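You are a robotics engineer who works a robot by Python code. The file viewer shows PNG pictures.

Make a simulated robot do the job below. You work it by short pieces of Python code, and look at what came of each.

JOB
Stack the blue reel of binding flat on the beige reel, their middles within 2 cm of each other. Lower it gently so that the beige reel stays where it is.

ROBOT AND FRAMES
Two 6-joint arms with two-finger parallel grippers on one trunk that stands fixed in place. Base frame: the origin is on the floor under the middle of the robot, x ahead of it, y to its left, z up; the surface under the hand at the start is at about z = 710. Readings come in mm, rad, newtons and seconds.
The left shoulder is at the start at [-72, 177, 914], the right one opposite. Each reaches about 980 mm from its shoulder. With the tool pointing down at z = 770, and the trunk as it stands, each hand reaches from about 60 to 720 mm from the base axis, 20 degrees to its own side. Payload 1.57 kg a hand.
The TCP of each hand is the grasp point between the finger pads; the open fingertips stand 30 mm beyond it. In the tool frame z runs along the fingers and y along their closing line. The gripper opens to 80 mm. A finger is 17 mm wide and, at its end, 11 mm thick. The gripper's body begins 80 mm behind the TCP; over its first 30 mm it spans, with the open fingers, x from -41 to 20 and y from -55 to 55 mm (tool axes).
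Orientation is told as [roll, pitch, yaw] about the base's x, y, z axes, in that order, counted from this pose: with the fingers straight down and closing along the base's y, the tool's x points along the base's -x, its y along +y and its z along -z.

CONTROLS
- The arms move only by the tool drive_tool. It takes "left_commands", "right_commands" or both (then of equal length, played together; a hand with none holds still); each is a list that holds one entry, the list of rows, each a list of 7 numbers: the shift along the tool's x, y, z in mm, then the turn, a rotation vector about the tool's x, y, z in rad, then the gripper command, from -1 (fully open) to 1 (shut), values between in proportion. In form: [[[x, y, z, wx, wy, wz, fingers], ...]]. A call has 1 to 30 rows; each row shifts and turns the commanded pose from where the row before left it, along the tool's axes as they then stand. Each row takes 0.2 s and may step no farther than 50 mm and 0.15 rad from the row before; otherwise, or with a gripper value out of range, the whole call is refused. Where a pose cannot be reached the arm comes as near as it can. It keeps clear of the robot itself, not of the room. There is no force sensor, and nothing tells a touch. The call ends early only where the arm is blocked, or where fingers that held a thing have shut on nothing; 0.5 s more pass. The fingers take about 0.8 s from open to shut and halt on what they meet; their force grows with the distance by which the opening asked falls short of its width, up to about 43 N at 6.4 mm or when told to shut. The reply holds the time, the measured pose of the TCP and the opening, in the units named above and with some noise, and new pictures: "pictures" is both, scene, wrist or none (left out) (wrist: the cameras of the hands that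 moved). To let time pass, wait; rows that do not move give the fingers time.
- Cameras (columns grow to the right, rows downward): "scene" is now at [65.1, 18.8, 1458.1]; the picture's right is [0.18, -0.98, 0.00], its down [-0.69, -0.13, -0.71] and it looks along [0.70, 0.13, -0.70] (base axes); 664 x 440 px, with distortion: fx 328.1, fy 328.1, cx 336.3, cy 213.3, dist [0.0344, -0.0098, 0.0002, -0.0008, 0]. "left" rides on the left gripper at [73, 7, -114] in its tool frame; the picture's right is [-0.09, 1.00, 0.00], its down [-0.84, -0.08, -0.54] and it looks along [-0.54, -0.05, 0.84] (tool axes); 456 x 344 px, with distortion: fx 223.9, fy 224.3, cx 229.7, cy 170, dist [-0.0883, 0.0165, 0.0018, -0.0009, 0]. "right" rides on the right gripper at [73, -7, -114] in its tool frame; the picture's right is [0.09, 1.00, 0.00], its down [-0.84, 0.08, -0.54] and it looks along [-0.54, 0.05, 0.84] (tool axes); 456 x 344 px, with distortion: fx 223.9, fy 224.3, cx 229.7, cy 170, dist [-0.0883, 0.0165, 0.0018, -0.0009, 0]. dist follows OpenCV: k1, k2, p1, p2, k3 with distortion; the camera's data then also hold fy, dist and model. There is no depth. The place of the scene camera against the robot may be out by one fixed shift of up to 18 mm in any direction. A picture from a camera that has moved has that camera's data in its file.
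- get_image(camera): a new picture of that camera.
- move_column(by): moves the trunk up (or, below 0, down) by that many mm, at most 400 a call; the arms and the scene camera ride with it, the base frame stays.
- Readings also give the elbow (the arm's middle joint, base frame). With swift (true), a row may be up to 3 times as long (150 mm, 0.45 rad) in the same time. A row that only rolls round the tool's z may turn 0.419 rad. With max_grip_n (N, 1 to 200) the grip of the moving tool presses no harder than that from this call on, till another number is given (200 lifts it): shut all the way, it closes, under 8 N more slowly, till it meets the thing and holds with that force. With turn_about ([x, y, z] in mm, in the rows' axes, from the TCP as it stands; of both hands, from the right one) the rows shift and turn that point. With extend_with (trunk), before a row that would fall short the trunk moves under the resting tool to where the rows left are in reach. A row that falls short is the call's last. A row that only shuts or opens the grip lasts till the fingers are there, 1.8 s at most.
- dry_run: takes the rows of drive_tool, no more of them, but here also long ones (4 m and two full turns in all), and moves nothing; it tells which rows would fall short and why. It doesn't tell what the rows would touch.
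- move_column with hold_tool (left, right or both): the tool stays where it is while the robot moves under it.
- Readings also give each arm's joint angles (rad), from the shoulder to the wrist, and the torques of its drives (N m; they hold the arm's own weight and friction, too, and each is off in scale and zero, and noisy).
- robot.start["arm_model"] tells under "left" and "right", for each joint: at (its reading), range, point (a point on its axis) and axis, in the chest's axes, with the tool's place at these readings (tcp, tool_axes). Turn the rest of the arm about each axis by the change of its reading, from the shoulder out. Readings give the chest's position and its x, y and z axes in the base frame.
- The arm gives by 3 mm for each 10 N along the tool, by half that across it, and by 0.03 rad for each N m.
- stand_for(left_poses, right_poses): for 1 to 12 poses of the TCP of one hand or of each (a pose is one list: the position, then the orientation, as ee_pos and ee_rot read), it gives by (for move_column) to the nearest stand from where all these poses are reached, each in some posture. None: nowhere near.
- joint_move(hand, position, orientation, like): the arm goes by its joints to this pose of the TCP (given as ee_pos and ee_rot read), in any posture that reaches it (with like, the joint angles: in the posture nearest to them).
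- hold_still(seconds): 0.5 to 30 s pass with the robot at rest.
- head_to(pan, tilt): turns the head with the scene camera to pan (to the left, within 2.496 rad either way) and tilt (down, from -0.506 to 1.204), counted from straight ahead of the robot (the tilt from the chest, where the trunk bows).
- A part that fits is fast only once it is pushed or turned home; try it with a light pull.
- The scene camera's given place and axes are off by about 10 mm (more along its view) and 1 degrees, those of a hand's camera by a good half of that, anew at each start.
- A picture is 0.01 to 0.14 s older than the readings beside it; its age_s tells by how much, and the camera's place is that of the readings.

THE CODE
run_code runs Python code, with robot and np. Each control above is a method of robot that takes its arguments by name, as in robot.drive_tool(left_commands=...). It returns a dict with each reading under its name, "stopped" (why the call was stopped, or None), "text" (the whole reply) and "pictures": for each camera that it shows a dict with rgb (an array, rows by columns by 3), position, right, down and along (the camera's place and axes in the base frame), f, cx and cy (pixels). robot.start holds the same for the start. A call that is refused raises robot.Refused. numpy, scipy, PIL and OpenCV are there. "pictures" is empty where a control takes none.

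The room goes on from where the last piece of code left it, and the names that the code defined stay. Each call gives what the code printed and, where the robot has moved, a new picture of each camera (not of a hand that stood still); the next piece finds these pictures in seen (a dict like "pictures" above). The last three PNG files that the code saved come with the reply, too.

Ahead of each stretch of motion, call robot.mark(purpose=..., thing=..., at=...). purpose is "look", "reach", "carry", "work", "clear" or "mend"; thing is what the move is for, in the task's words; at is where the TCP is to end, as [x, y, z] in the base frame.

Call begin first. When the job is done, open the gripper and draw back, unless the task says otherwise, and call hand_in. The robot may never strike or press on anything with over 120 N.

Request:
begin()

```text
The code runs in /workdir/runs/start0.
t: 0.0
left_ee_pos: [431.5, 236.7, 933.1]
left_ee_rot: [0.0, 0.0, 0.001]
left_opening: 79.7
left_joint angles: [0.131, 0.11, 0.0, 1.618, 0.024, 1.388, -0.133]
left_joint torques: [0.11, -14.58, -0.85, -11.33, 0.06, 0.01, -0.15]
left_elbow: [25.8, 180.6, 1242.9]
right_ee_pos: [492.2, -196.9, 949.4]
right_ee_rot: [0.002, 0.001, 0.001]
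right_opening: 80.1
right_joint angles: [0.038, 0.276, 0.0, 1.499, 0.007, 1.388, -0.038]
right_joint torques: [-0.37, -21.17, 0.25, -14.93, 0.03, -0.08, -0.07]
right_elbow: [79.0, -179.7, 1221.8]
trunk travel left (down, up): [-197.0, 131.0]
chest position: [-101.6, 0.1, 920.3]
chest axes: [[0.9832, -0.0002, -0.1825], [0.0002, 1.0, 0.0], [0.1825, 0.0, 0.9832]]
head pan, tilt: [0.18, 0.777]
at 0 s; pictures: scene, right, left
```

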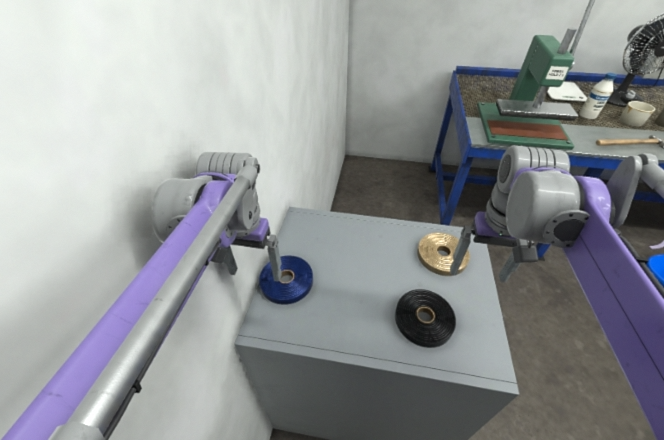

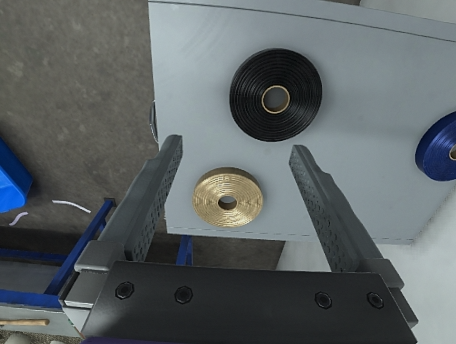

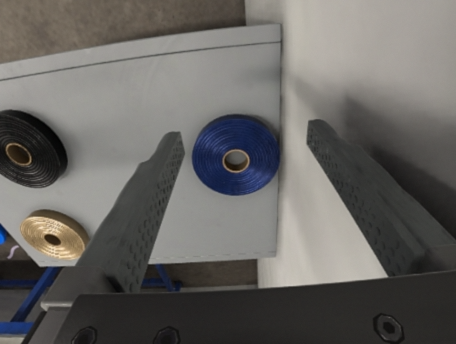

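```python
import cv2
from PIL import Image
print(robot.start.keys())
P=robot.start['pictures']
for k,v in P.items():
    print(k,{a:(b if a!='rgb' else b.shape) for a,b in v.items()})
    im=Image.fromarray(v['rgb']); im.resize((im.width*3,im.height*3),Image.LANCZOS).save(f'{k}0.png')
print(robot.start['arm_model'])
```

```text
dict_keys(['stopped', 'text', 't', 'left_ee_pos', 'left_ee_rot', 'left_opening', 'left_joint angles', 'left_joint torques', 'left_elbow', 'right_ee_pos', 'right_ee_rot', 'right_opening', 'right_joint angles', 'right_joint torques', 'right_elbow', 'trunk travel left (down, up)', 'chest position', 'chest axes', 'head pan, tilt', 'pictures', 'arm_model'])
scene {'position': array([  65.1,   18.8, 1458.1]), 'right': array([ 0.1788, -0.9839,  0.    ]), 'down': array([-0.6901, -0.1254, -0.7128]), 'along': array([ 0.7013,  0.1275, -0.7014]), 'f': 328.1, 'cx': 336.3, 'cy': 213.3, 'fy': 328.1, 'dist': array([ 0.0344, -0.0098,  0.0002, -0.0008,  0.    ]), 'model': 'radial', 'age_s': 0.035, 'rgb': (440, 664, 3)}
right {'position': array([ 420.1, -202.4, 1062.9]), 'right': array([-9.170e-02,  9.958e-01, -3.000e-04]), 'down': array([0.836 , 0.0772, 0.5433]), 'along': array([ 0.5411,  0.0495, -0.8395]), 'f': 223.9, 'cx': 229.7, 'cy': 170.0, 'fy': 224.3, 'dist': array([-0.0883,  0.0165,  0.0018, -0.0009,  0.    ]), 'model': 'radial', 'age_s': 0.022, 'rgb': (344, 456, 3)}
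left {'position': array([ 355.5,  242.7, 1047.7]), 'right': array([ 0.0915,  0.9958, -0.    ]), 'down': array([ 0.8365, -0.0769,  0.5425]), 'along': array([ 0.5404, -0.0496, -0.84  ]), 'f': 223.9, 'cx': 229.7, 'cy': 170.0, 'fy': 224.3, 'dist': array([-0.0883,  0.0165,  0.0018, -0.0009,  0.    ]), 'model': 'radial', 'age_s': 0.026, 'rgb': (344, 456, 3)}
{'left': {'at': [0.13107, 0.10943, 0.0, 1.61862, 0.02409, 1.38789, -0.13317], 'range': [[-2.25147, 2.25147], [-0.90757, 1.46608], [0.0, 0.0], [0.48869, 2.9147], [-2.86234, 2.86234], [-2.00713, 2.00713], [-3.00197, 3.00197]], 'point': [[30.0, 176.6, -161.9], [30.0, 176.6, 0.0], [41.1, 178.0, 102.3], [67.2, 181.5, 341.1], [380.9, 222.8, 326.0], [480.0, 235.8, 326.0], [491.9, 235.9, 262.1]], 'axis': [[0.0, 0.0, 1.0], [0.0, 0.0, 0.0], [0.0, 0.0, 0.0], [0.0, 0.0, 0.0], [-0.9914, -0.1306, 0.0], [-0.1306, 0.9911, -0.024], [-0.1833, -0.0004, 0.9831]], 'slides': [False, False, False, False, False, False, False], 'tcp': [520.4, 235.9, 109.7], 'tool_axes': [[-0.9831, 0.0, -0.1833], [0.0, 1.0, 0.0004], [0.1833, 0.0004, -0.9831]]}, 'right': {'at': [0.03857, 0.27576, 0.0, 1.49941, 0.00716, 1.38754, -0.03892], 'range': [[-2.25147, 2.25147], [-0.90757, 1.46608], [0.0, 0.0], [0.48869, 2.9147], [-2.86234, 2.86234], [-2.00713, 2.00713], [-3.00197, 3.00197]], 'point': [[30.0, -176.6, -161.9], [30.0, -176.6, 0.0], [58.0, -177.6, 99.1], [123.4, -180.2, 330.2], [439.1, -192.3, 352.8], [539.1, -196.2, 352.8], [550.9, -196.2, 288.9]], 'axis': [[0.0, 0.0, -1.0], [0.0, 0.0, 0.0], [0.0, 0.0, 0.0], [0.0, 0.0, 0.0], [0.9993, -0.0385, 0.0], [0.0385, 0.9992, 0.0072], [0.1823, 0.0, -0.9832]], 'slides': [False, False, False, False, False, False, False], 'tcp': [579.2, -196.2, 136.5], 'tool_axes': [[-0.9832, 0.0002, -0.1823], [0.0002, 1.0, 0.0], [0.1823, 0.0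, -0.9832]]}}
at 0 s; pictures: scene0.png, right0.png, left0.png
```

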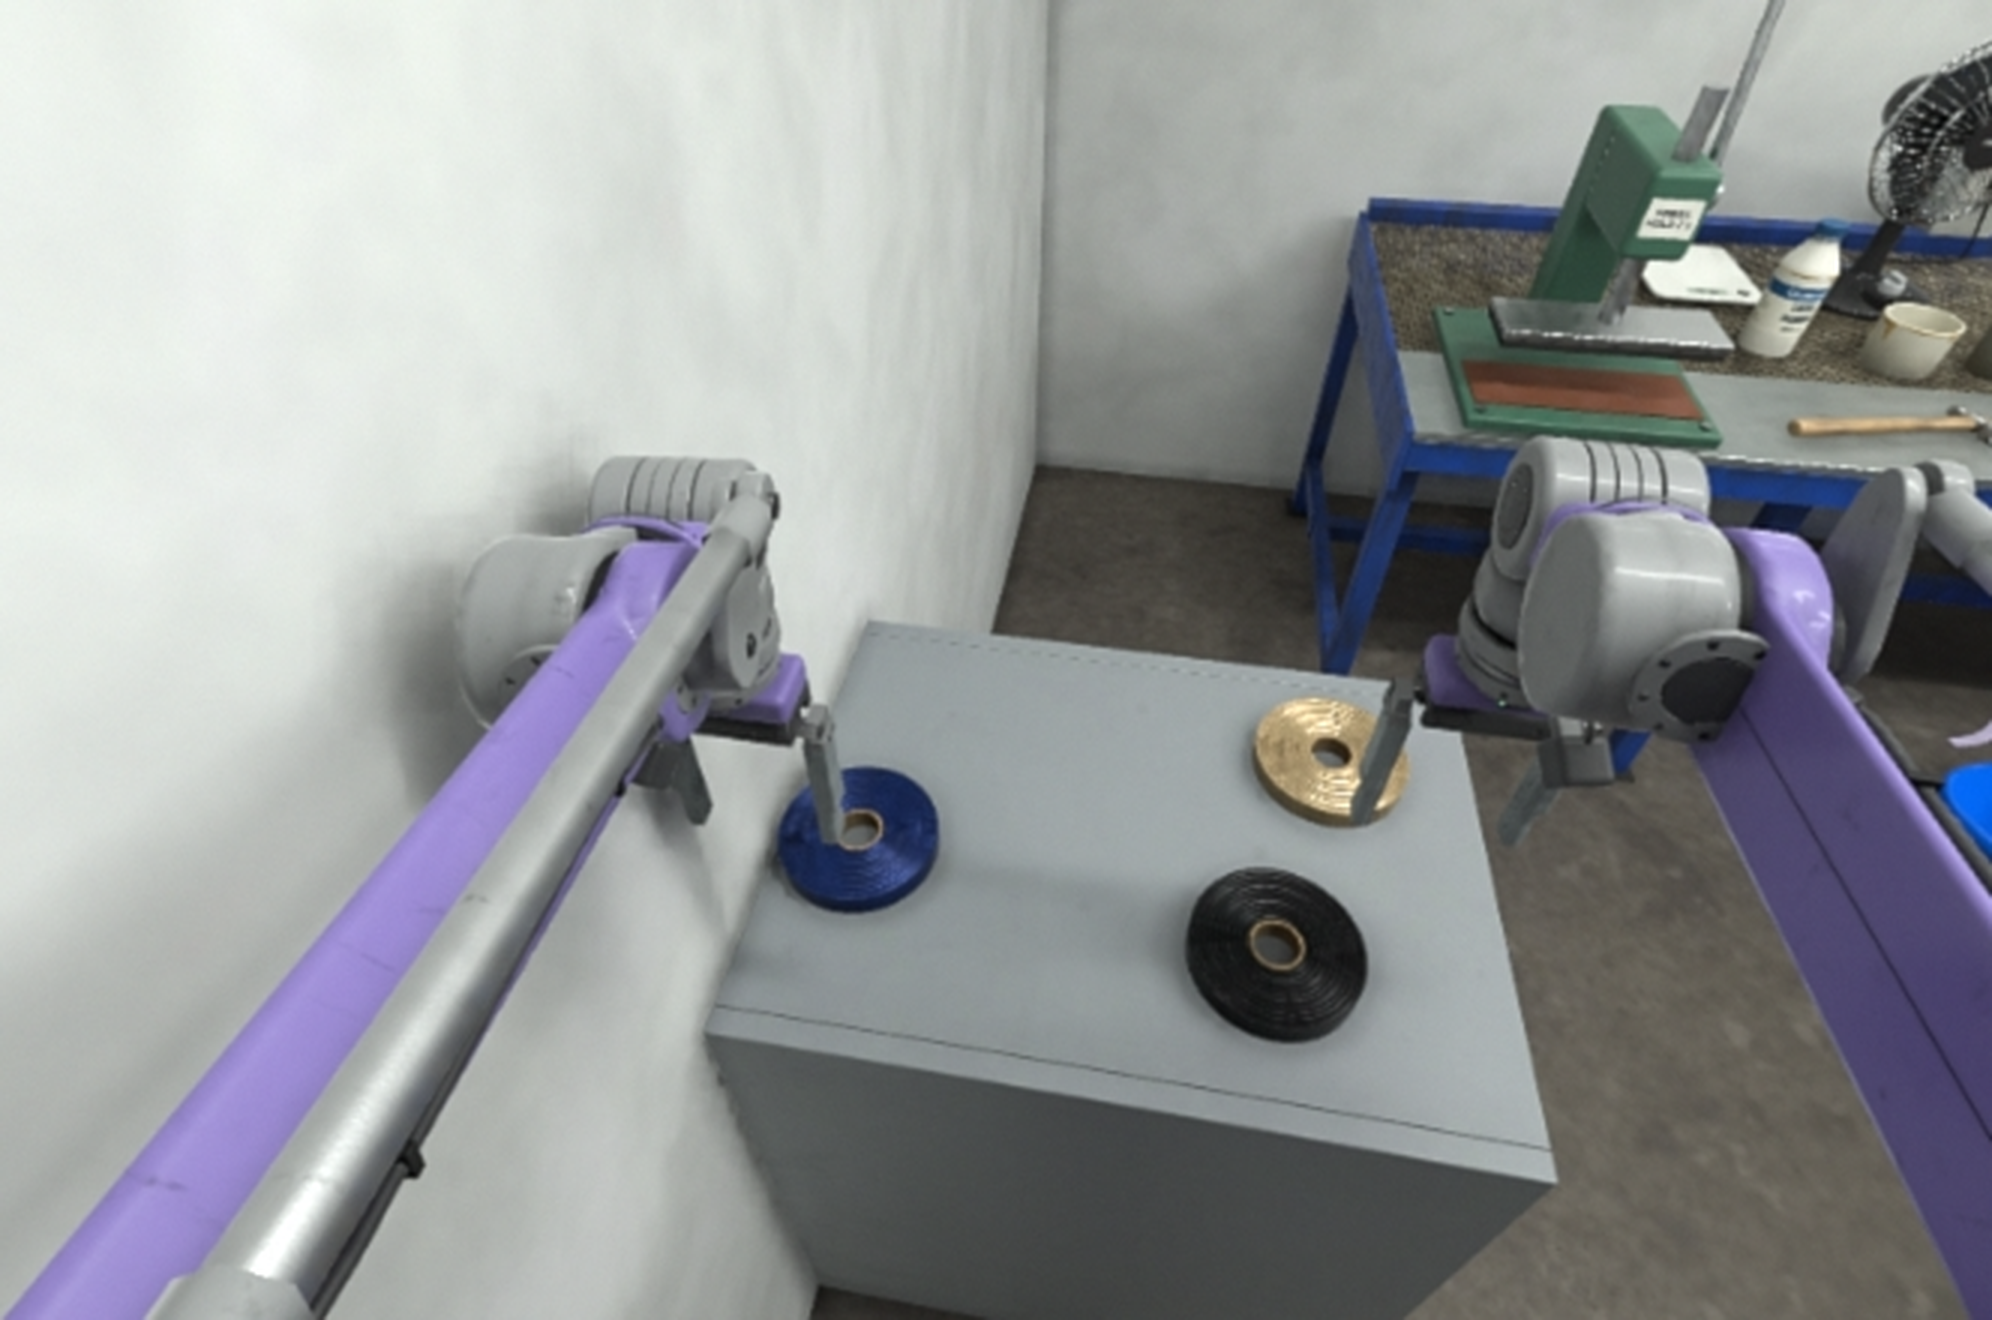

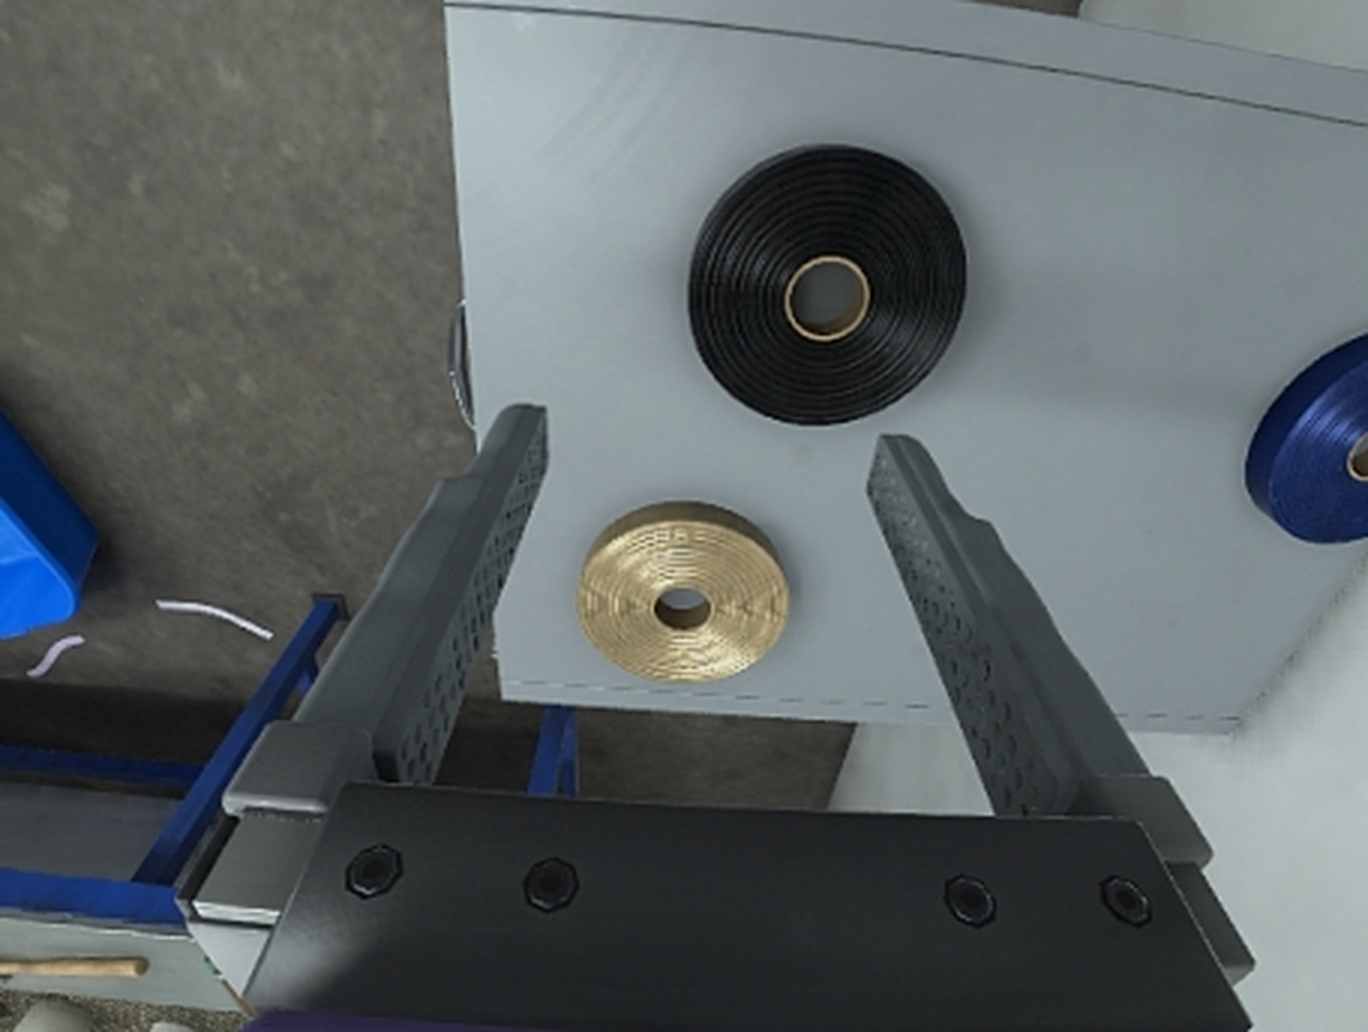

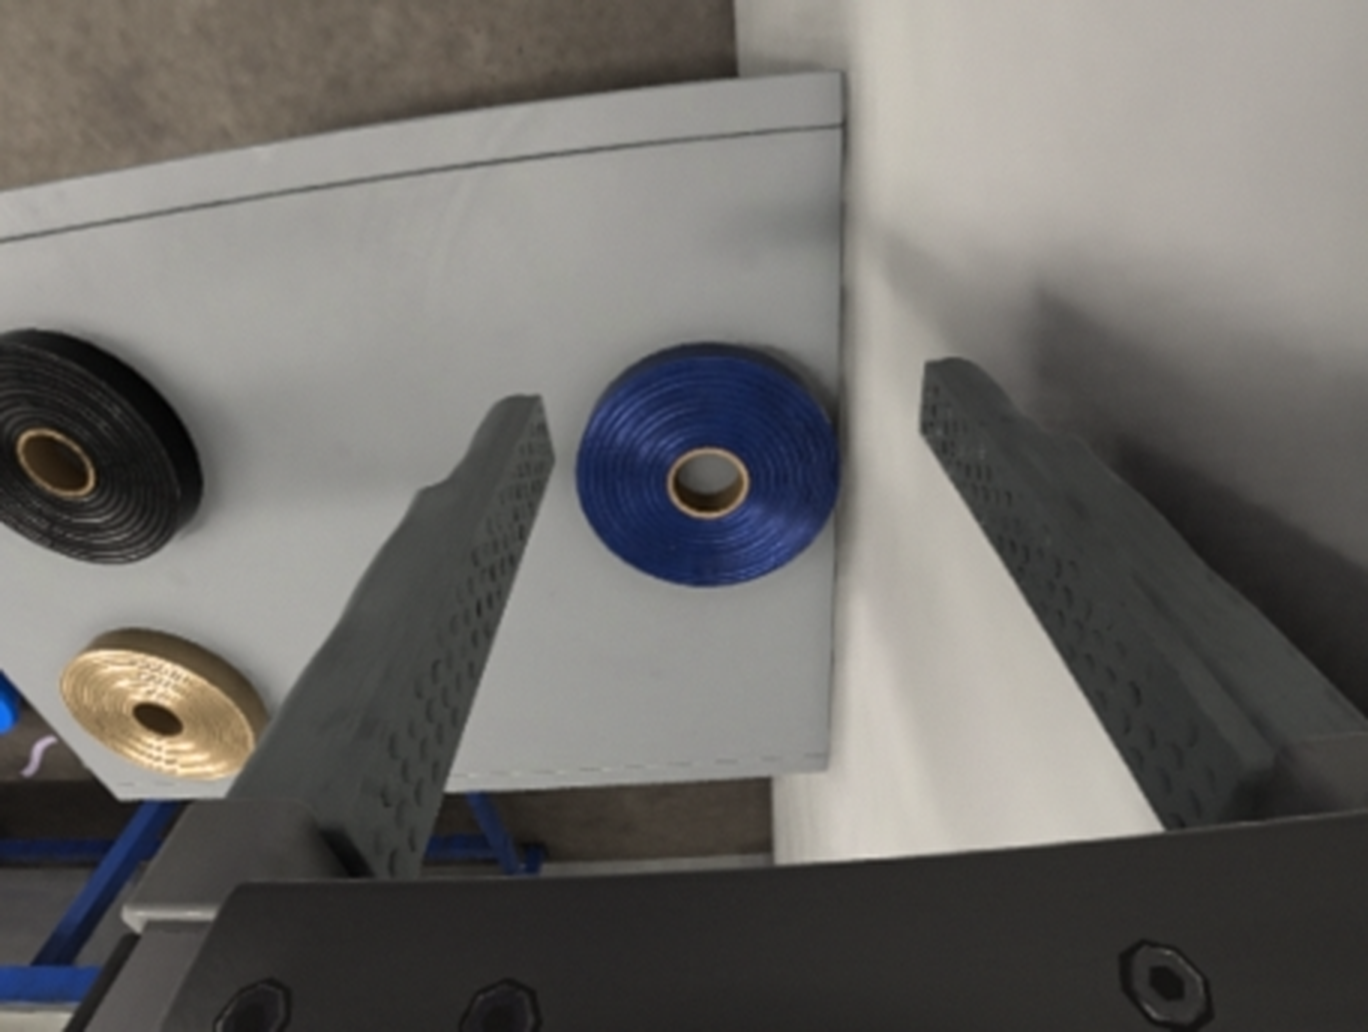

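```python
def ray(c,u,v):
    K=np.array([[c['f'],0,c['cx']],[0,c.get('fy',c['f']),c['cy']],[0,0,1]])
    p=cv2.undistortPointsIter(np.array([[[u,v]]],float),K,np.array(c['dist']),None,None,(3,100,1e-9))[0,0]
    d=p[0]*c['right']+p[1]*c['down']+c['along']
    return np.array(c['position']),d/np.linalg.norm(d)
def onz(c,u,v,z):
    o,d=ray(c,u,v); return o+d*(z-o[2])/d[2]
def proj(c,X):
    X=np.atleast_2d(X)-c['position']
    Y=np.stack([X@c['right'],X@c['down'],X@c['along']],1)
    K=np.array([[c['f'],0,c['cx']],[0,c.get('fy',c['f']),c['cy']],[0,0,1]])
    return cv2.projectPoints(Y,np.zeros(3),np.zeros(3),K,np.array(c['dist']))[0][:,0]
def tri(rs):
    A=np.zeros((3,3));b=np.zeros(3)
    for o,d in rs:
        M=np.eye(3)-np.outer(d,d);A+=M;b+=M@o
    X=np.linalg.solve(A,b)
    return X,[np.linalg.norm(np.cross(X-o,d)) for o,d in rs]
def s3(u,v): return ((u+.5)/3-.5,(v+.5)/3-.5)
S,R,L=P['scene'],P['right'],P['left']
np.set_printoptions(precision=1,suppress=True)
print('blue',tri([ray(S,*s3(860,829)),ray(L,*s3(708,483))]))
print('black',tri([ray(S,*s3(1277,945)),ray(L,*s3(56,462)),ray(R,*s3(827,298))]))
print('black LR',tri([ray(L,*s3(56,462)),ray(R,*s3(827,298))]))
print('beige',tri([ray(S,*s3(1331,752)),ray(L,*s3(158,718)),ray(R,*s3(682,608))]))
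print('beige LR',tri([ray(L,*s3(158,718)),ray(R,*s3(682,608))]))
print('corner near-left',tri([ray(S,*s3(705,1032)),ray(L,*s3(841,72))]))
print('corner far-left',tri([ray(S,*s3(868,621)),ray(L,*s3(826,769)),ray(R,*s3(1230,735))]))
print('corner far-right',tri([ray(L,*s3(120,799)),ray(R,*s3(502,699))]))
def crop(c,u,v,w,s,name):
    im=Image.fromarray(c['rgb']).crop((u-w,v-w,u+w,v+w)).resize((2*w*s,2*w*s),Image.BICUBIC); im.save(name)
crop(L,236,155,55,9,'a.png');crop(R,228,197,55,9,'b.png');crop(S,286,280,40,12,'c.png')
```

```text
blue (array([534.1, 236. , 739.2]), [np.float64(2.682414007565359), np.float64(2.682414007565398)])
black (array([ 493.5, -126. ,  734.8]), [np.float64(7.399629321438267), np.float64(5.474652620581767), np.float64(8.677386098625265)])
black LR (array([ 495.4, -129.4,  737.3]), [np.float64(5.972455264365214), np.float64(5.9724552643652995)])
beige (array([ 696.8, -177.6,  739.6]), [np.float64(6.850322668071538), np.float64(1.9765662809947269), np.float64(5.624813663935672)])
beige LR (array([ 699.6, -182. ,  739.4]), [np.float64(1.683640361771539), np.float64(1.6836403617712954)])
corner near-left (array([352.6, 310.2, 704.6]), [np.float64(0.1994274052222493), np.float64(0.19942740522234684)])
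corner far-left (array([833.3, 313.7, 704.1]), [np.float64(9.673044431326296), np.float64(4.468081168247348), np.float64(5.480673494973313)])
corner far-right (array([ 821.3, -307.7,  720.2]), [np.float64(0.10147964362471006), np.float64(0.10147964362462336)])
at 0 s; pictures: a.png, b.png, c.png
```

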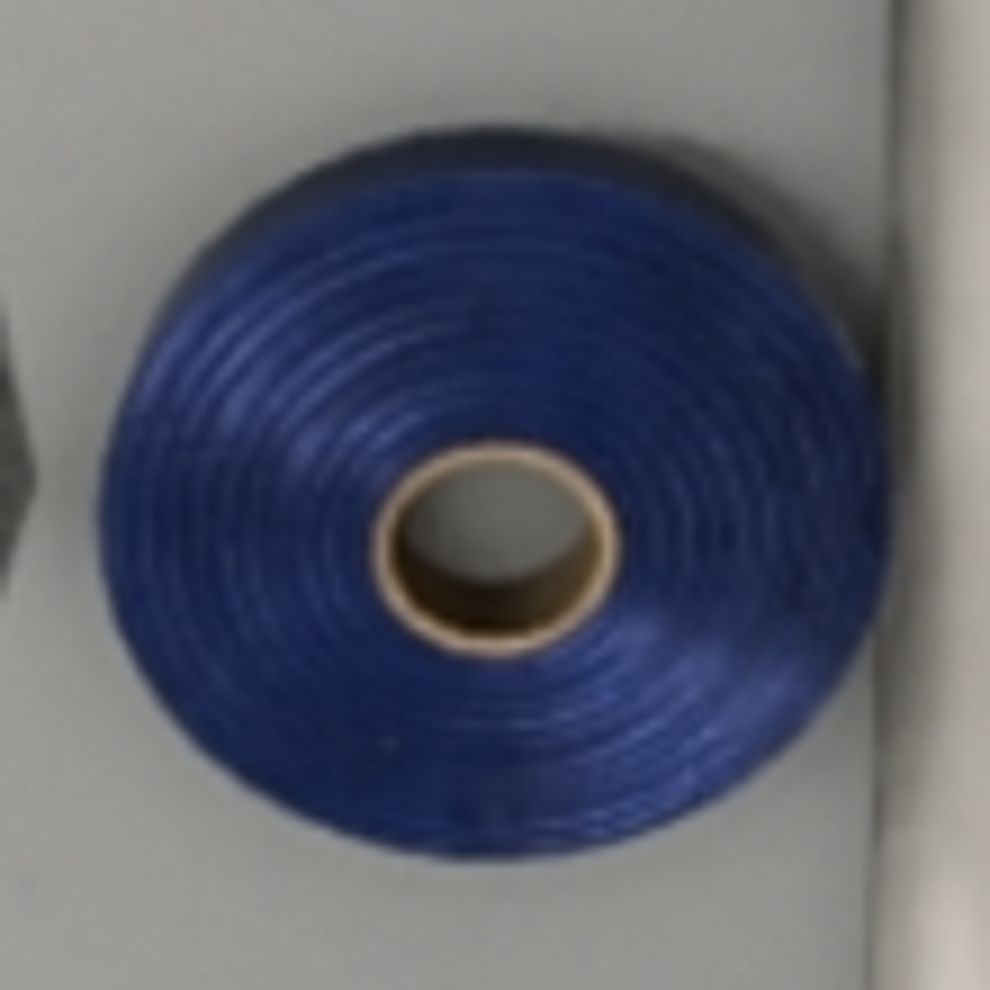

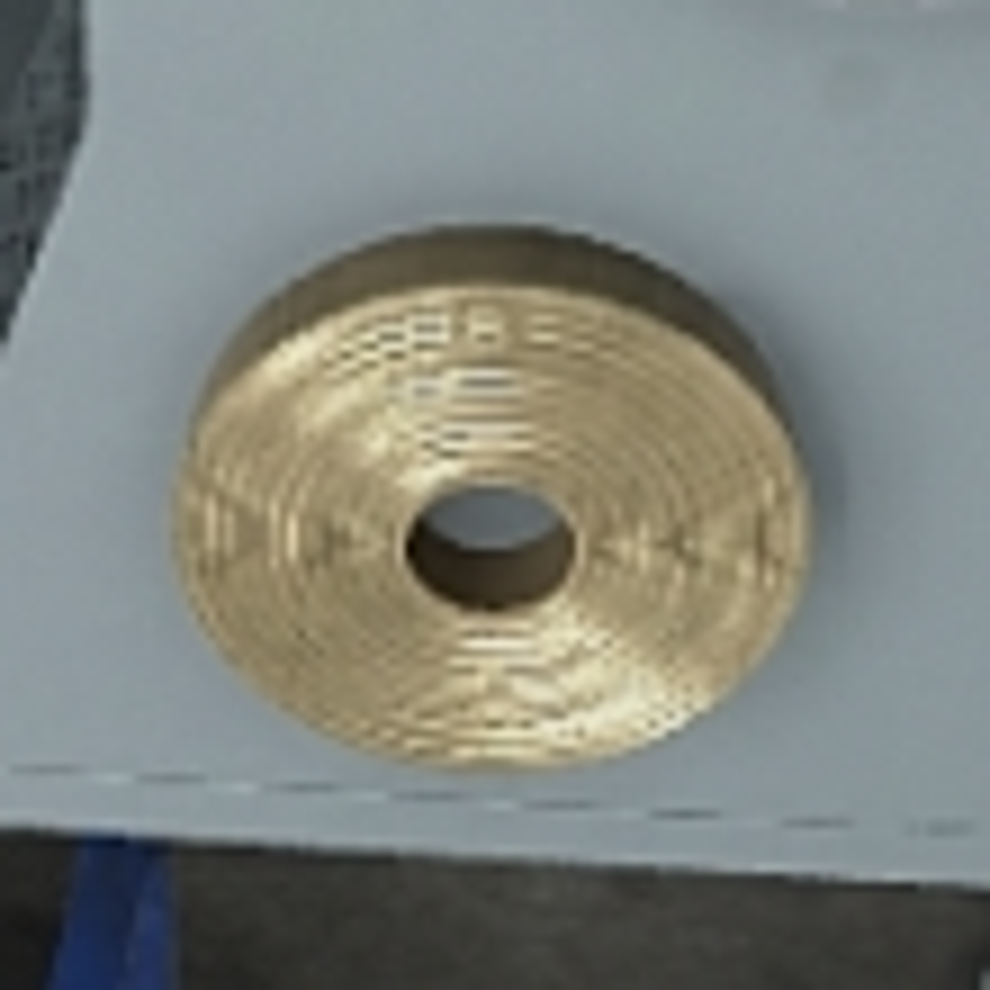

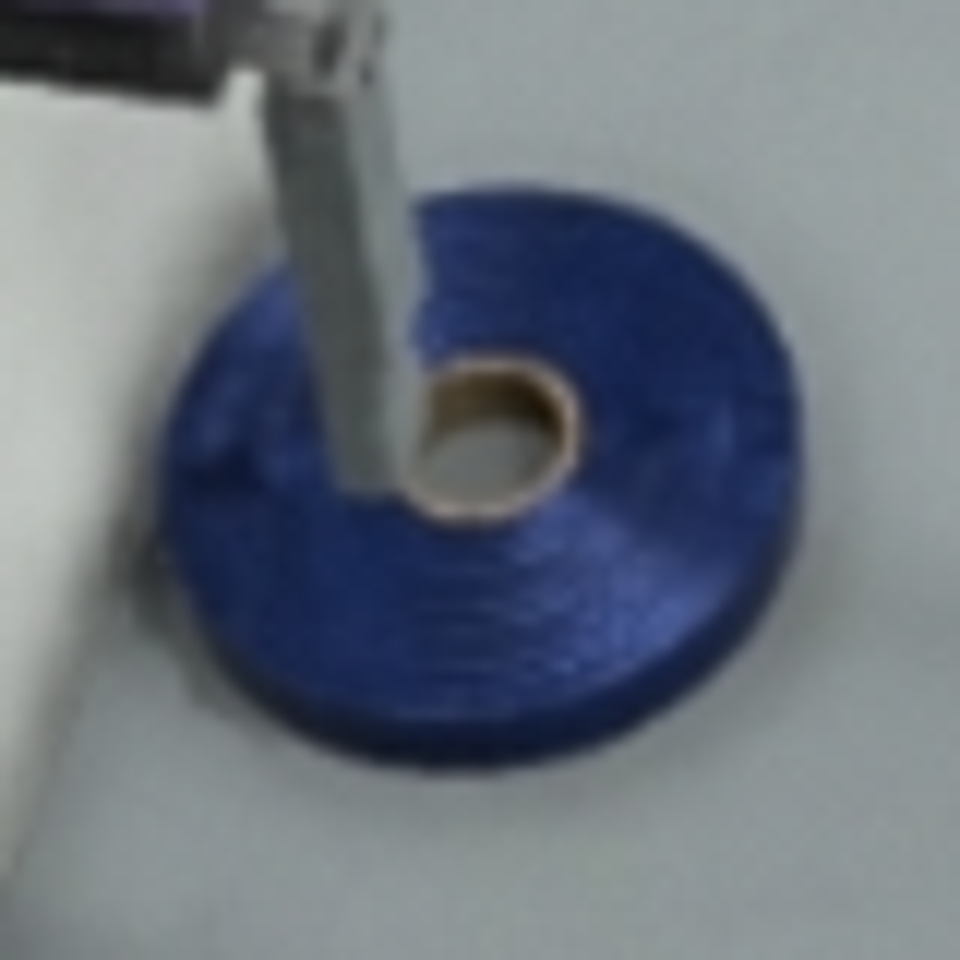

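```python
from scipy.optimize import least_squares
def uc(u0,v0,w,s):
    return lambda x,y:(u0-w+(x+.5)/s-.5, v0-w+(y+.5)/s-.5)
def circ(c,pts,z):
    X=np.array([onz(c,*p,z)[:2] for p in pts])
    r=least_squares(lambda q:np.linalg.norm(X-q[:2],axis=1)-q[2],[*X.mean(0),40])
    return r.x,np.abs(r.fun).max()
fa=uc(236,155,55,9);fb=uc(228,197,55,9);fc=uc(286,280,40,12)
bo=[fa(*p) for p in [(100,520),(500,172),(890,510),(500,860),(200,745),(800,745),(250,255),(750,250)]]
bi=[fa(*p) for p in [(393,550),(603,548),(497,459),(497,638)]]
eo=[fb(*p) for p in [(172,525),(810,525),(490,285),(490,772),(260,700),(720,700),(300,335),(690,340)]]
ei=[fb(*p) for p in [(404,546),(578,546),(490,483),(490,612)]]
for z in (730,735,740):
    print(z,circ(L,bo,z),circ(L,bi,z),circ(R,eo,z),circ(R,ei,z))
for z in (715,710,705):
    print(z,'blue bottom near',onz(L,*fa(500,127),z),onz(L,*fa(500,172),735),'hole',onz(L,*fa(497,580),z),onz(L,*fa(497,638),735))
    print(z,'beige bottom near',onz(R,*fb(490,226),z),onz(R,*fb(490,285),735),'hole',onz(R,*fb(490,550),z),onz(R,*fb(490,612),735))
print('wall',[onz(L,*s3(*p),710) for p in [(843,72),(840,300),(833,600),(828,769)]])
print('blue in R',onz(R,*s3(1347,455),735),onz(R,*s3(1246,470),710))
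# finger tips in the hand pictures
from scipy.spatial.transform import Rotation as Rot
R0=np.diag([-1.,1,-1])
def RM(rpy): return Rot.from_euler('xyz',rpy).as_matrix()@R0
for h,c in (('left',L),('right',R)):
    p=np.array(robot.start[h+'_ee_pos']);M=RM(robot.start[h+'_ee_rot'])
    print(h,(proj(c,[p+M@np.array([x,y,30]) for y in(-40,40) for x in (8.5,-8.5)])+.5)*3-.5)
```

```text
730 (array([543.4, 235.9,  72.4]), np.float64(1.1965948365606636)) (array([542.8, 235.7,  19.1]), np.float64(0.1284949924109462)) (array([ 711.3, -180.9,   69.4]), np.float64(0.6590649809598119)) (array([ 710.6, -180.9,   18.7]), np.float64(0.24503141705202225))
735 (array([540.4, 236. ,  71.2]), np.float64(1.1777626861726986)) (array([539.9, 235.9,  18.8]), np.float64(0.12647272335868465)) (array([ 706.9, -181.2,   68.4]), np.float64(0.6491661374444817)) (array([ 706.2, -181.2,   18.4]), np.float64(0.2413511620959028))
740 (array([537.5, 236.1,  70.1]), np.float64(1.1589305350780705)) (array([536.9, 236. ,  18.5]), np.float64(0.12445045428781398)) (array([ 702.6, -181.5,   67.3]), np.float64(0.6392672946173406)) (array([ 701.9, -181.5,   18.1]), np.float64(0.23767090701525717))
715 blue bottom near [468.3 242.2 715. ] [469.1 241.7 735. ] hole [558.2 234.7 715. ] [558.5 234.2 735. ]
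715 beige bottom near [ 637.6 -187.5  715. ] [ 638.6 -187.2  735. ] hole [ 724.  -180.1  715. ] [ 724.4 -179.8  735. ]
710 blue bottom near [470.  242.2 710. ] [469.1 241.7 735. ] hole [561.2 234.6 710. ] [558.5 234.2 735. ]
710 beige bottom near [ 640.7 -187.3  710. ] [ 638.6 -187.2  735. ] hole [ 728.3 -179.8  710. ] [ 724.4 -179.8  735. ]
705 blue bottom near [471.7 242.2 705. ] [469.1 241.7 735. ] hole [564.2 234.5 705. ] [558.5 234.2 735. ]
705 beige bottom near [ 643.8 -187.1  705. ] [ 638.6 -187.2  735. ] hole [ 732.7 -179.5  705. ] [ 724.4 -179.8  735. ]
wall [array([352.8, 309.8, 710. ]), array([453.8, 309.6, 710. ]), array([650.6, 310.1, 710. ]), array([830.7, 311.6, 710. ])]
blue in R [554.8 204.2 735. ] [583.2 169.3 710. ]
left [[525.  434.3]
 [539.8 494.5]
 [860.6 406. ]
 [857.9 469. ]]
right [[515.9 391.5]
 [519.  456.4]
 [858.  420.6]
 [842.9 482.5]]
at 0 s; pictures: none, as the robot has not moved
```

```python
def avg(cam,n=4):
    cs=[robot.get_image(camera=cam)['pictures'][cam] for i in range(n)]
    c=dict(cs[0])
    c['rgb']=np.mean([x['rgb'] for x in cs],0).round().astype(np.uint8)
    for k in ('position','right','down','along'): c[k]=np.mean([x[k] for x in cs],0)
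    print(cam,[x['position'] for x in cs])
    return c
L1=avg('left');R1=avg('right');S1=avg('scene')
def crop2(c,box,s,name=None,gain=1):
    a=(255*np.clip(c['rgb']/255.*gain,0,1)).astype(np.uint8)
    im=Image.fromarray(a).crop(box); im=im.resize((im.width*s,im.height*s),Image.BICUBIC)
    if name: im.save(name)
    return im
crop2(L1,(130,100,370,200),7,'a.png',1.6);crop2(R1,(130,110,370,210),7,'b.png',1.3)
im=Image.new('RGB',(1824,960));im.paste(crop2(L1,(0,224,456,344),4,None,2.5),(0,0));im.paste(crop2(R1,(0,224,456,344),4,None,2.2),(0,480));im.save('c.png')
```

```text
left [array([ 355.5,  242.7, 1047.7]), array([ 355.5,  242.7, 1047.7]), array([ 355.5,  242.7, 1047.7]), array([ 355.5,  242.7, 1047.7])]
right [array([ 420.1, -202.4, 1062.9]), array([ 420.1, -202.4, 1062.9]), array([ 420.1, -202.4, 1062.9]), array([ 420.1, -202.4, 1062.9])]
scene [array([  65.1,   18.8, 1458.1]), array([  65.1,   18.8, 1458.1]), array([  65.1,   18.8, 1458.1]), array([  65.1,   18.8, 1458.1])]
at 0 s; pictures: a.png, b.png, c.png
```

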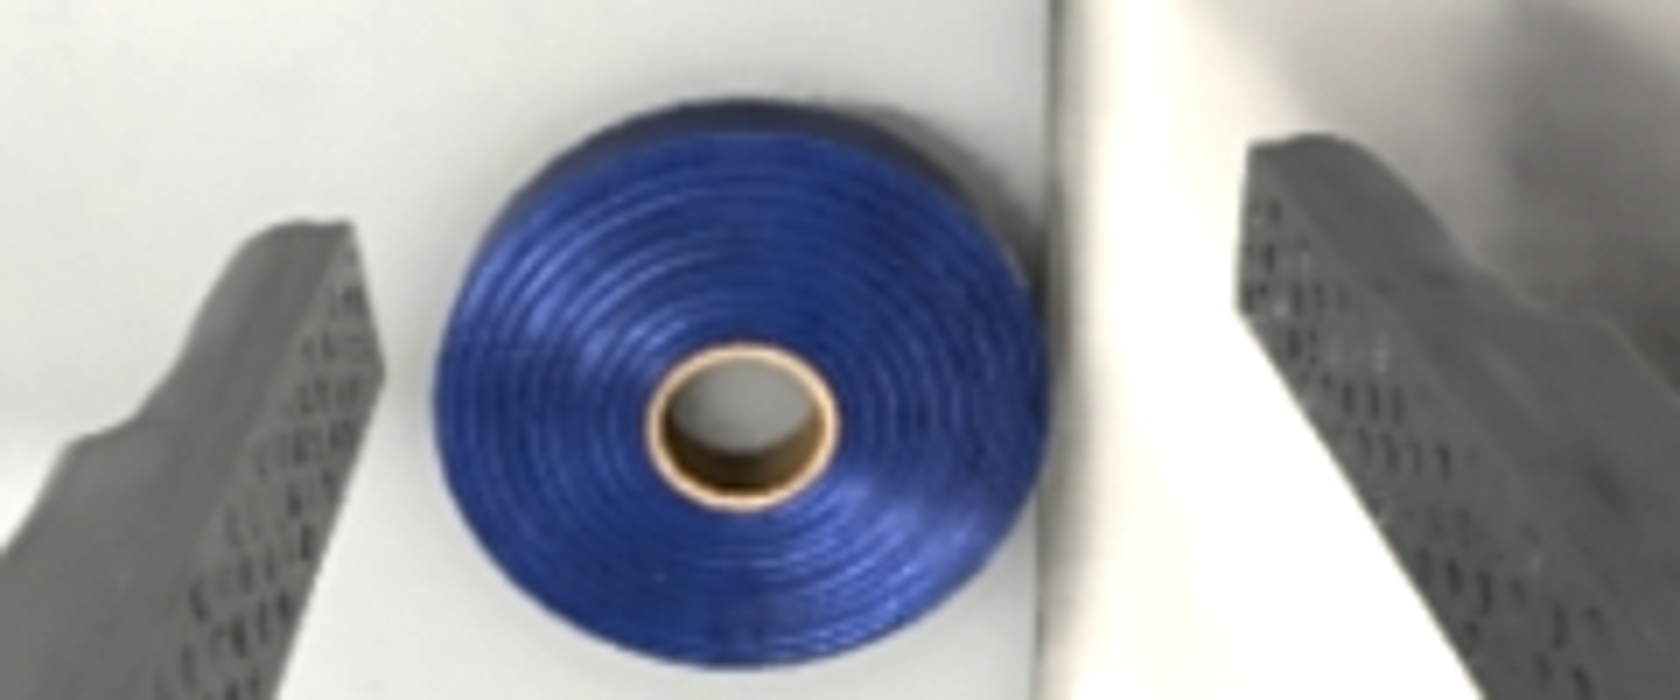

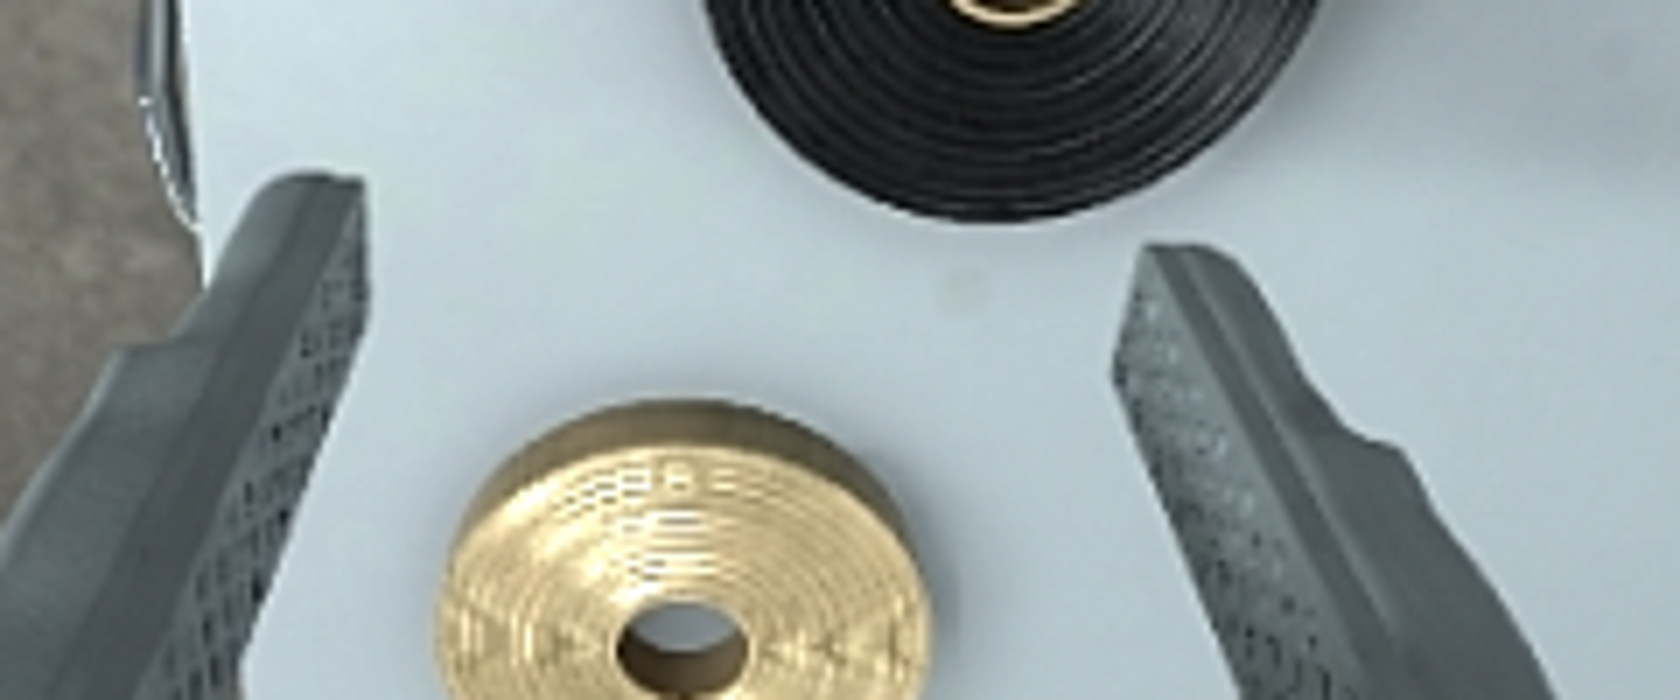

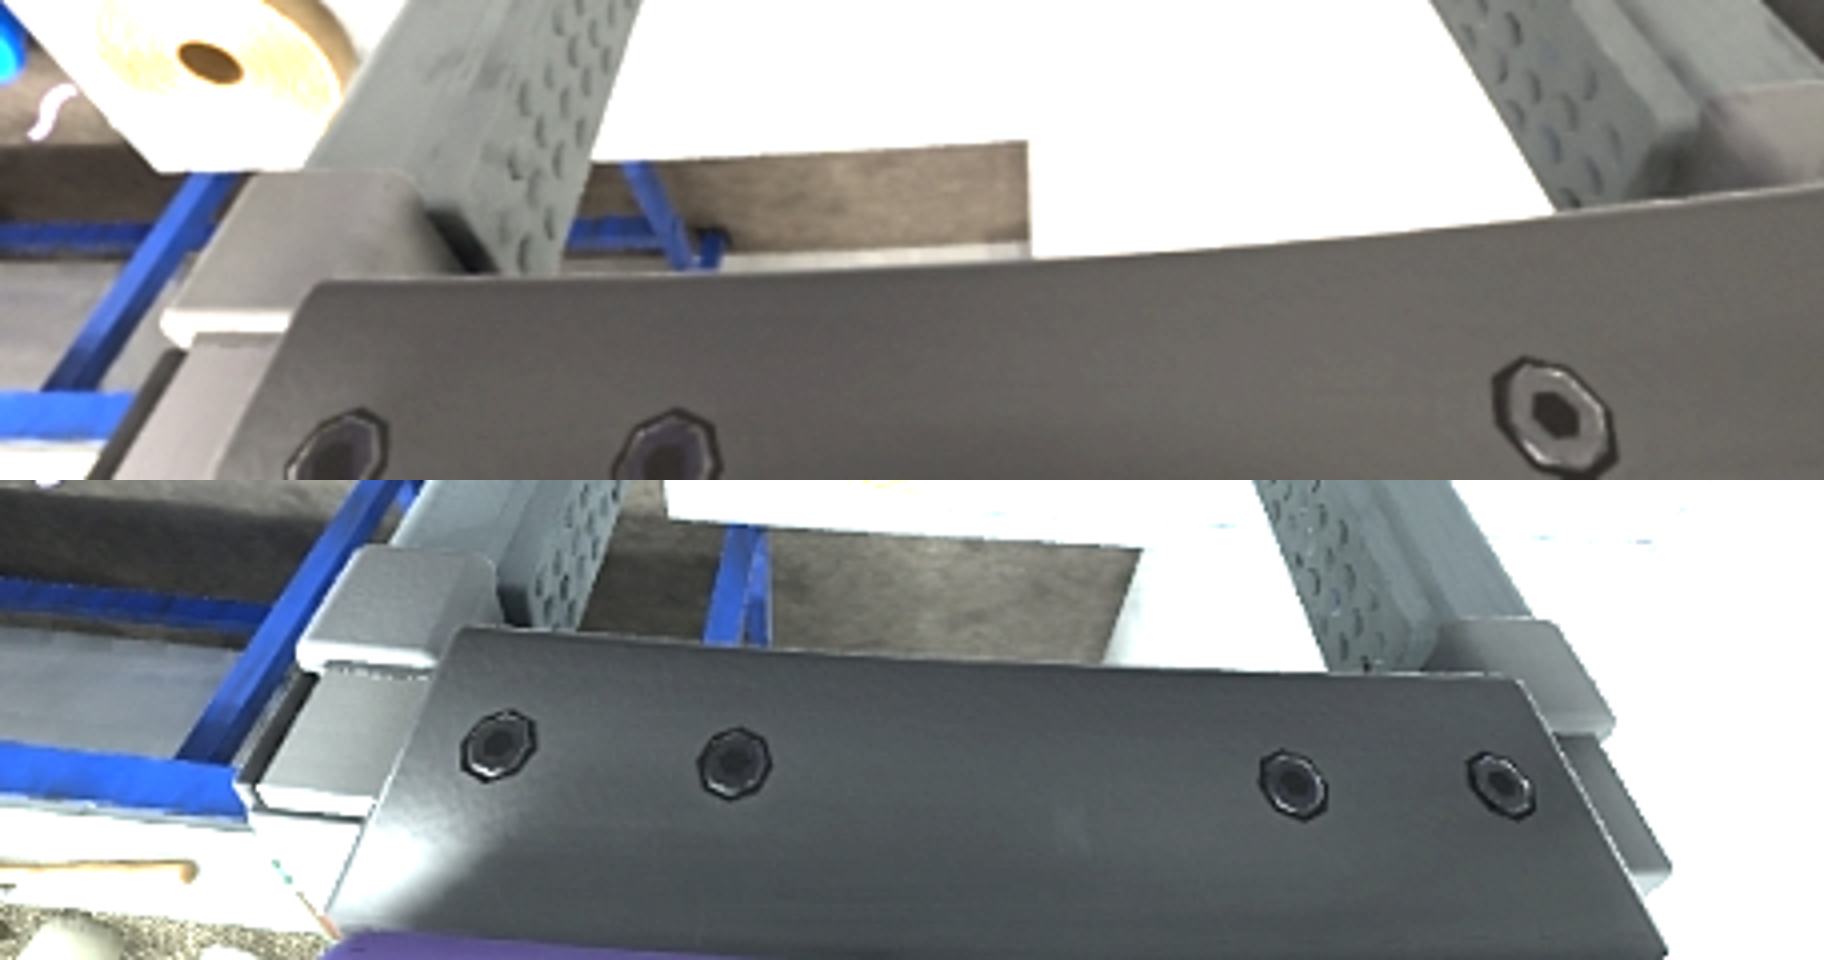

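```python
def uo(u0,v0,s): return lambda x,y:(u0+(x+.5)/s-.5, v0+(y+.5)/s-.5)
def adj(c,d):
    # d: shift and turn in the camera's own axes
    c=dict(c);A=np.stack([c['right'],c['down'],c['along']],1)
    c['position']=c['position']+A@d[:3];B=A@Rot.from_rotvec(d[3:6]).as_matrix()
    c['right'],c['down'],c['along']=B.T;return c
tipL=np.array([uo(130,100,7)(*p) for p in [(352,222),(385,376),(1248,147),(1236,305)]])
tipR=np.array([uo(130,110,7)(*p) for p in [(364,178),(369,318),(1143,245),(1112,376)]])
g=uo(0,224,4)
scL=np.array([g(338,462),g(667,464),g(1555,414),g(318,283)])
scR=np.array([g(499,265),g(735,284),g(1293,305),g(1502,305),g(460,149),g(1522,200)])
st=robot.start
pose={h:(np.array(st[h+'_ee_pos']),RM(st[h+'_ee_rot'])) for h in('left','right')}
def T(h,X): return pose[h][0]+np.atleast_2d(X)@pose[h][1].T
obs={'blue':[('S',fc(487,437)),('L',fa(498,550))],
'black':[('S',s3(1277,945)),('L',s3(56,462)),('R',s3(827,298))],
'beige':[('S',s3(1331,752)),('L',s3(158,718)),('R',fb(491,548))],
'nl':[('S',s3(705,1032)),('L',s3(841,72))],
'fl':[('S',s3(868,621)),('L',s3(826,769)),('R',s3(1230,735))],
'fr':[('L',s3(120,799)),('R',s3(502,699))],
'nr':[('S',s3(1557,1183))],
'room':[('S',s3(1036,464)),('L',g(1029,240))]}
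names=list(obs)
X0=np.array([[540,236,732],[495,-128,732],[705,-180,732],[352,310,710],[830,310,710],[830,-308,710],[352,-308,710],[2000,320,0]],float)
def res(q):
    cs={'S':adj(S,q[0:6]),'L':adj(L,q[6:12]),'R':adj(R,q[12:18])}
    sx,sz,y1,y2,cx,cy,cz,fw,fz,zt=q[18:28];X=q[28:].reshape(-1,3)
    r=[q[0:6]/[12,12,20,.017,.017,.017],q[6:12]/[6,6,14,.01,.01,.01],q[12:18]/[6,6,14,.01,.01,.01],[(fw-8.5)/.7,(fz-30)/1,(zt-710)/4,(cx-20)/3,(cz+80)/3]]
    for h,k,t,o in(('left','L',tipL,40),('right','R',tipR,40)):
        r.append((proj(cs[k],T(h,[[x,y,fz] for y in(-o,o) for x in(fw,-fw)]))-t).ravel()/.6)
    r.append((proj(cs['L'],T('left',[[sx,-y2,sz],[sx,-y1,sz],[sx,y1,sz],[cx,-cy,cz]]))-scL).ravel()/1.5)
    r.append((proj(cs['R'],T('right',[[sx,-y2,sz],[sx,-y1,sz],[sx,y1,sz],[sx,y2,sz],[cx,-cy,cz],[cx,cy,cz]]))-scR).ravel()/1.5)
    for i,n in enumerate(names):
        for k,p in obs[n]: r.append((proj(cs[k],X[i])[0]-p)/(.5 if i<3 else 1))
    r.append((X[3:7,2]-zt)/.5);r.append([X[7,2]/3])
    return np.concatenate(r)
q0=np.concatenate([np.zeros(18),[20,-88,15,30,20,36,-80,8.5,30,710],X0.ravel()])
sol=least_squares(res,q0,x_scale='jac');q=sol.x
np.set_printoptions(precision=3,suppress=True,linewidth=150)
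sd=np.sqrt(np.diag(np.linalg.inv(sol.jac.T@sol.jac)))
print(q[:18].reshape(3,6));print(sd[:18].reshape(3,6));print(q[18:28],sd[18:28])
for n,x,s in zip(names,q[28:].reshape(-1,3),sd[28:].reshape(-1,3)):print(n,x,s)
print(sol.fun.round(1))
```

```text
[[ 4.724 -3.157 11.595  0.003  0.015  0.008]
 [-8.051  6.122 20.294 -0.003 -0.002  0.004]
 [-5.248 -2.067 -3.119  0.001 -0.006  0.002]]
[[5.622 5.563 3.943 0.007 0.006 0.004]
 [0.268 0.921 0.925 0.005 0.002 0.002]
 [0.538 1.056 1.007 0.006 0.003 0.003]]
[ 20.795 -87.229  17.405  31.7    20.258  37.575 -79.189   7.919  29.758 707.755] [1.612 1.176 0.614 1.05  1.606 1.225 1.309 0.158 0.926 2.712]
blue [552.944 225.655 726.923] [4.542 0.946 7.47 ]
black [ 501.419 -133.376  727.801] [1.373 0.918 1.636]
beige [ 709.567 -189.201  728.433] [2.308 1.373 2.303]
nl [369.    297.135 707.731] [1.472 1.467 2.747]
fl [832.794 296.755 707.786] [4.42  2.598 2.739]
fr [ 834.983 -320.628  707.712] [4.413 3.274 2.736]
nr [ 365.783 -320.426  707.755] [2.957 3.343 2.758]
room [2200.761  290.4      0.048] [23.575  8.565  2.998]
[ 0.4 -0.3  0.6  0.2  0.9  0.5 -1.3  1.   1.4 -0.3 -0.2  0.4 -0.9 -0.3 -0.2  0.1 -0.6  0.2 -0.8 -0.2 -0.6  0.1  0.3  0.2  0.5  0.7  0.4  0.1 -0.6
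 -0.3  0.2 -0.1  0.3 -0.3 -0.4  0.5 -0.3 -0.2 -0.2 -0.   0.1  0.   0.2 -0.2 -0.5 -0.4  0.1  0.1  0.   0.1 -0.   0.3  0.1  0.1  0.3 -0.  -0.2 -0.7
  0.2 -0.1  0.3 -0.   0.2  0.2 -0.2 -0.1 -0.5  0.   0.3  0.   0.3  0.   0.1  0.   0.1  0.  -0.5 -0.1 -0.3 -0.2  0.   0.1  0.  -0.3 -0.2 -0.4  0.
  0.3  0.3 -0.  -0.   0.1 -0.1  0.1 -0.2 -0.   0.1 -0.1  0.   0. ]
at 0 s; pictures: none, as the robot has not moved
```

```python
dS,dL,dR=q[0:6],q[6:12],q[12:18]
Lc,Rc,Sc=adj(L,dL),adj(R,dR),adj(S,dS)
np.set_printoptions(precision=2,suppress=True,linewidth=150)
print(circ(Lc,bo,728),circ(Lc,bi,728));print(circ(Rc,eo,728),circ(Rc,ei,728))
print(onz(Lc,*fa(497,580),708),onz(Lc,*fa(497,638),728),onz(Rc,*fb(490,550),708),onz(Rc,*fb(490,612),728))
B=np.array([552.3,225.7]);E=np.array([709.8,-189.2])
def tcp(C,yaw,z,sg=1,off=42):
    u=sg*np.array([-np.sin(yaw),np.cos(yaw)]);return [*(C-off*u),z,0,0,yaw]
for h in('left','right'):
  for y1,y2 in((0,0),(0,-.8),(0,-1.57),(-.8,-.8),(-1.05,-1.57),(-1.57,-1.57)):
    ps=[tcp(B,y1,742),tcp(B,y1,810),tcp(E,y2,810),tcp(E,y2,762)]
    r=robot.stand_for(**{h+'_poses':[[float(a) for a in p] for p in ps]})
    print(h,y1,y2,r['text'])
```

```text
(array([552.96, 225.82,  69.86]), np.float64(1.1517191049223072)) (array([552.4 , 225.71,  18.42]), np.float64(0.10862155044601352))
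(array([ 710.87, -189.3 ,   70.01]), np.float64(0.8092023611342256)) (array([ 710.14, -189.2 ,   18.85]), np.float64(0.2596203773421877))
[570.63 224.51 708.  ] [570.64 224.04 728.  ] [ 727.88 -188.3   708.  ] [ 728.71 -187.93  728.  ]
left 0 0 by: None
left 0 -0.8 by: None
left 0 -1.57 by: None
left -0.8 -0.8 by: None
left -1.05 -1.57 by: None
left -1.57 -1.57 by: None
right 0 0 by: None
right 0 -0.8 by: None
right 0 -1.57 by: 100.0
right -0.8 -0.8 by: None
right -1.05 -1.57 by: None
right -1.57 -1.57 by: None
at 0 s; pictures: scene
```

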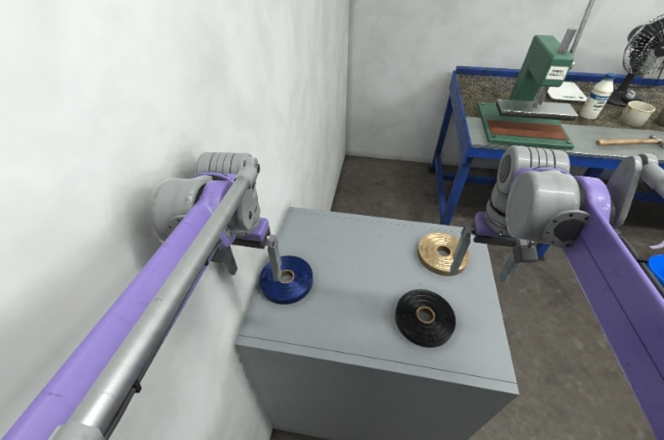

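```python
def rows_to(p0,M0,way):
    rows=[]
    for p,M,gr in way:
        p=np.array(p,float)
        rows.append([*map(float,M0.T@(p-p0)),*map(float,Rot.from_matrix(M0.T@M).as_rotvec()),float(gr)])
        p0,M0=p,M
    return rows
def dry(h,ps):
    rows=rows_to(*pose[h],[(p[:3],RM(p[3:]),-1) for p in ps])
    return robot.dry_run(**{h+'_commands':[rows]})
for h in('left','right'):
    for nm,C,yaw,z in(('B',B,0,742),('B',B,-1,742),('B',B,-1,790),('E',E,-1.57,762),('E',E,-1.57,785),('E',E,-1.57,810),('E',E,-2,762)):
        p=[float(a) for a in tcp(C,yaw,z)]
        print(h,nm,yaw,z,robot.stand_for(**{h+'_poses':[p]})['text'],'|',dry(h,[p])['text'].replace('\n',' ; '))
```

```text
left B 0 742 by: 100.0 | every row is in reach
left B -1 742 by: 0.0 | every row is in reach
left B -1 790 by: 0.0 | every row is in reach
left E -1.57 762 by: None | left hand would fall short: row 1 (row 1: the arm is stretched; short by 100.0 mm and 0.297 rad; no clear posture reaches the last pose from here; with extend_with the robot looks for a place from which the rows are in reach)
left E -1.57 785 by: None | left hand would fall short: row 1 (row 1: the arm is stretched; short by 104.0 mm and 0.314 rad; no clear posture reaches the last pose from here; with extend_with the robot looks for a place from which the rows are in reach)
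left E -1.57 810 by: None | left hand would fall short: row 1 (row 1: the arm is stretched; short by 109.0 mm and 0.332 rad; no clear posture reaches the last pose from here; with extend_with the robot looks for a place from which the rows are in reach)
left E -2 762 by: None | left hand would fall short: row 1 (row 1: the arm is stretched; short by 92.0 mm and 0.349 rad; no clear posture reaches the last pose from here; with extend_with the robot looks for a place from which the rows are in reach)
right B 0 742 by: 100.0 | every row is in reach
right B -1 742 by: 100.0 | right hand would fall short: row 1 (row 1: the arm would meet the other arm; short by 33.0 mm and 0.07 rad; the last pose is in reach with the trunk moved by 100.0 mm; with extend_with the robot looks for a place from which the rows are in reach)
right B -1 790 by: None | right hand would fall short: row 1 (row 1: the arm would meet the other arm; short by 30.0 mm and 0.07 rad; no clear posture reaches the last pose from here; it does with the tool turned by [0.262, -0.052, 0.0] rad about the base axes; with extend_with the robot looks for a place from which the rows are in reach)
right E -1.57 762 by: 100.0 | every row is in reach
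right E -1.57 785 by: 100.0 | every row is in reach
right E -1.57 810 by: 100.0 | every row is in reach
right E -2 762 by: 100.0 | every row is in reach
at 0 s; pictures: scene
```

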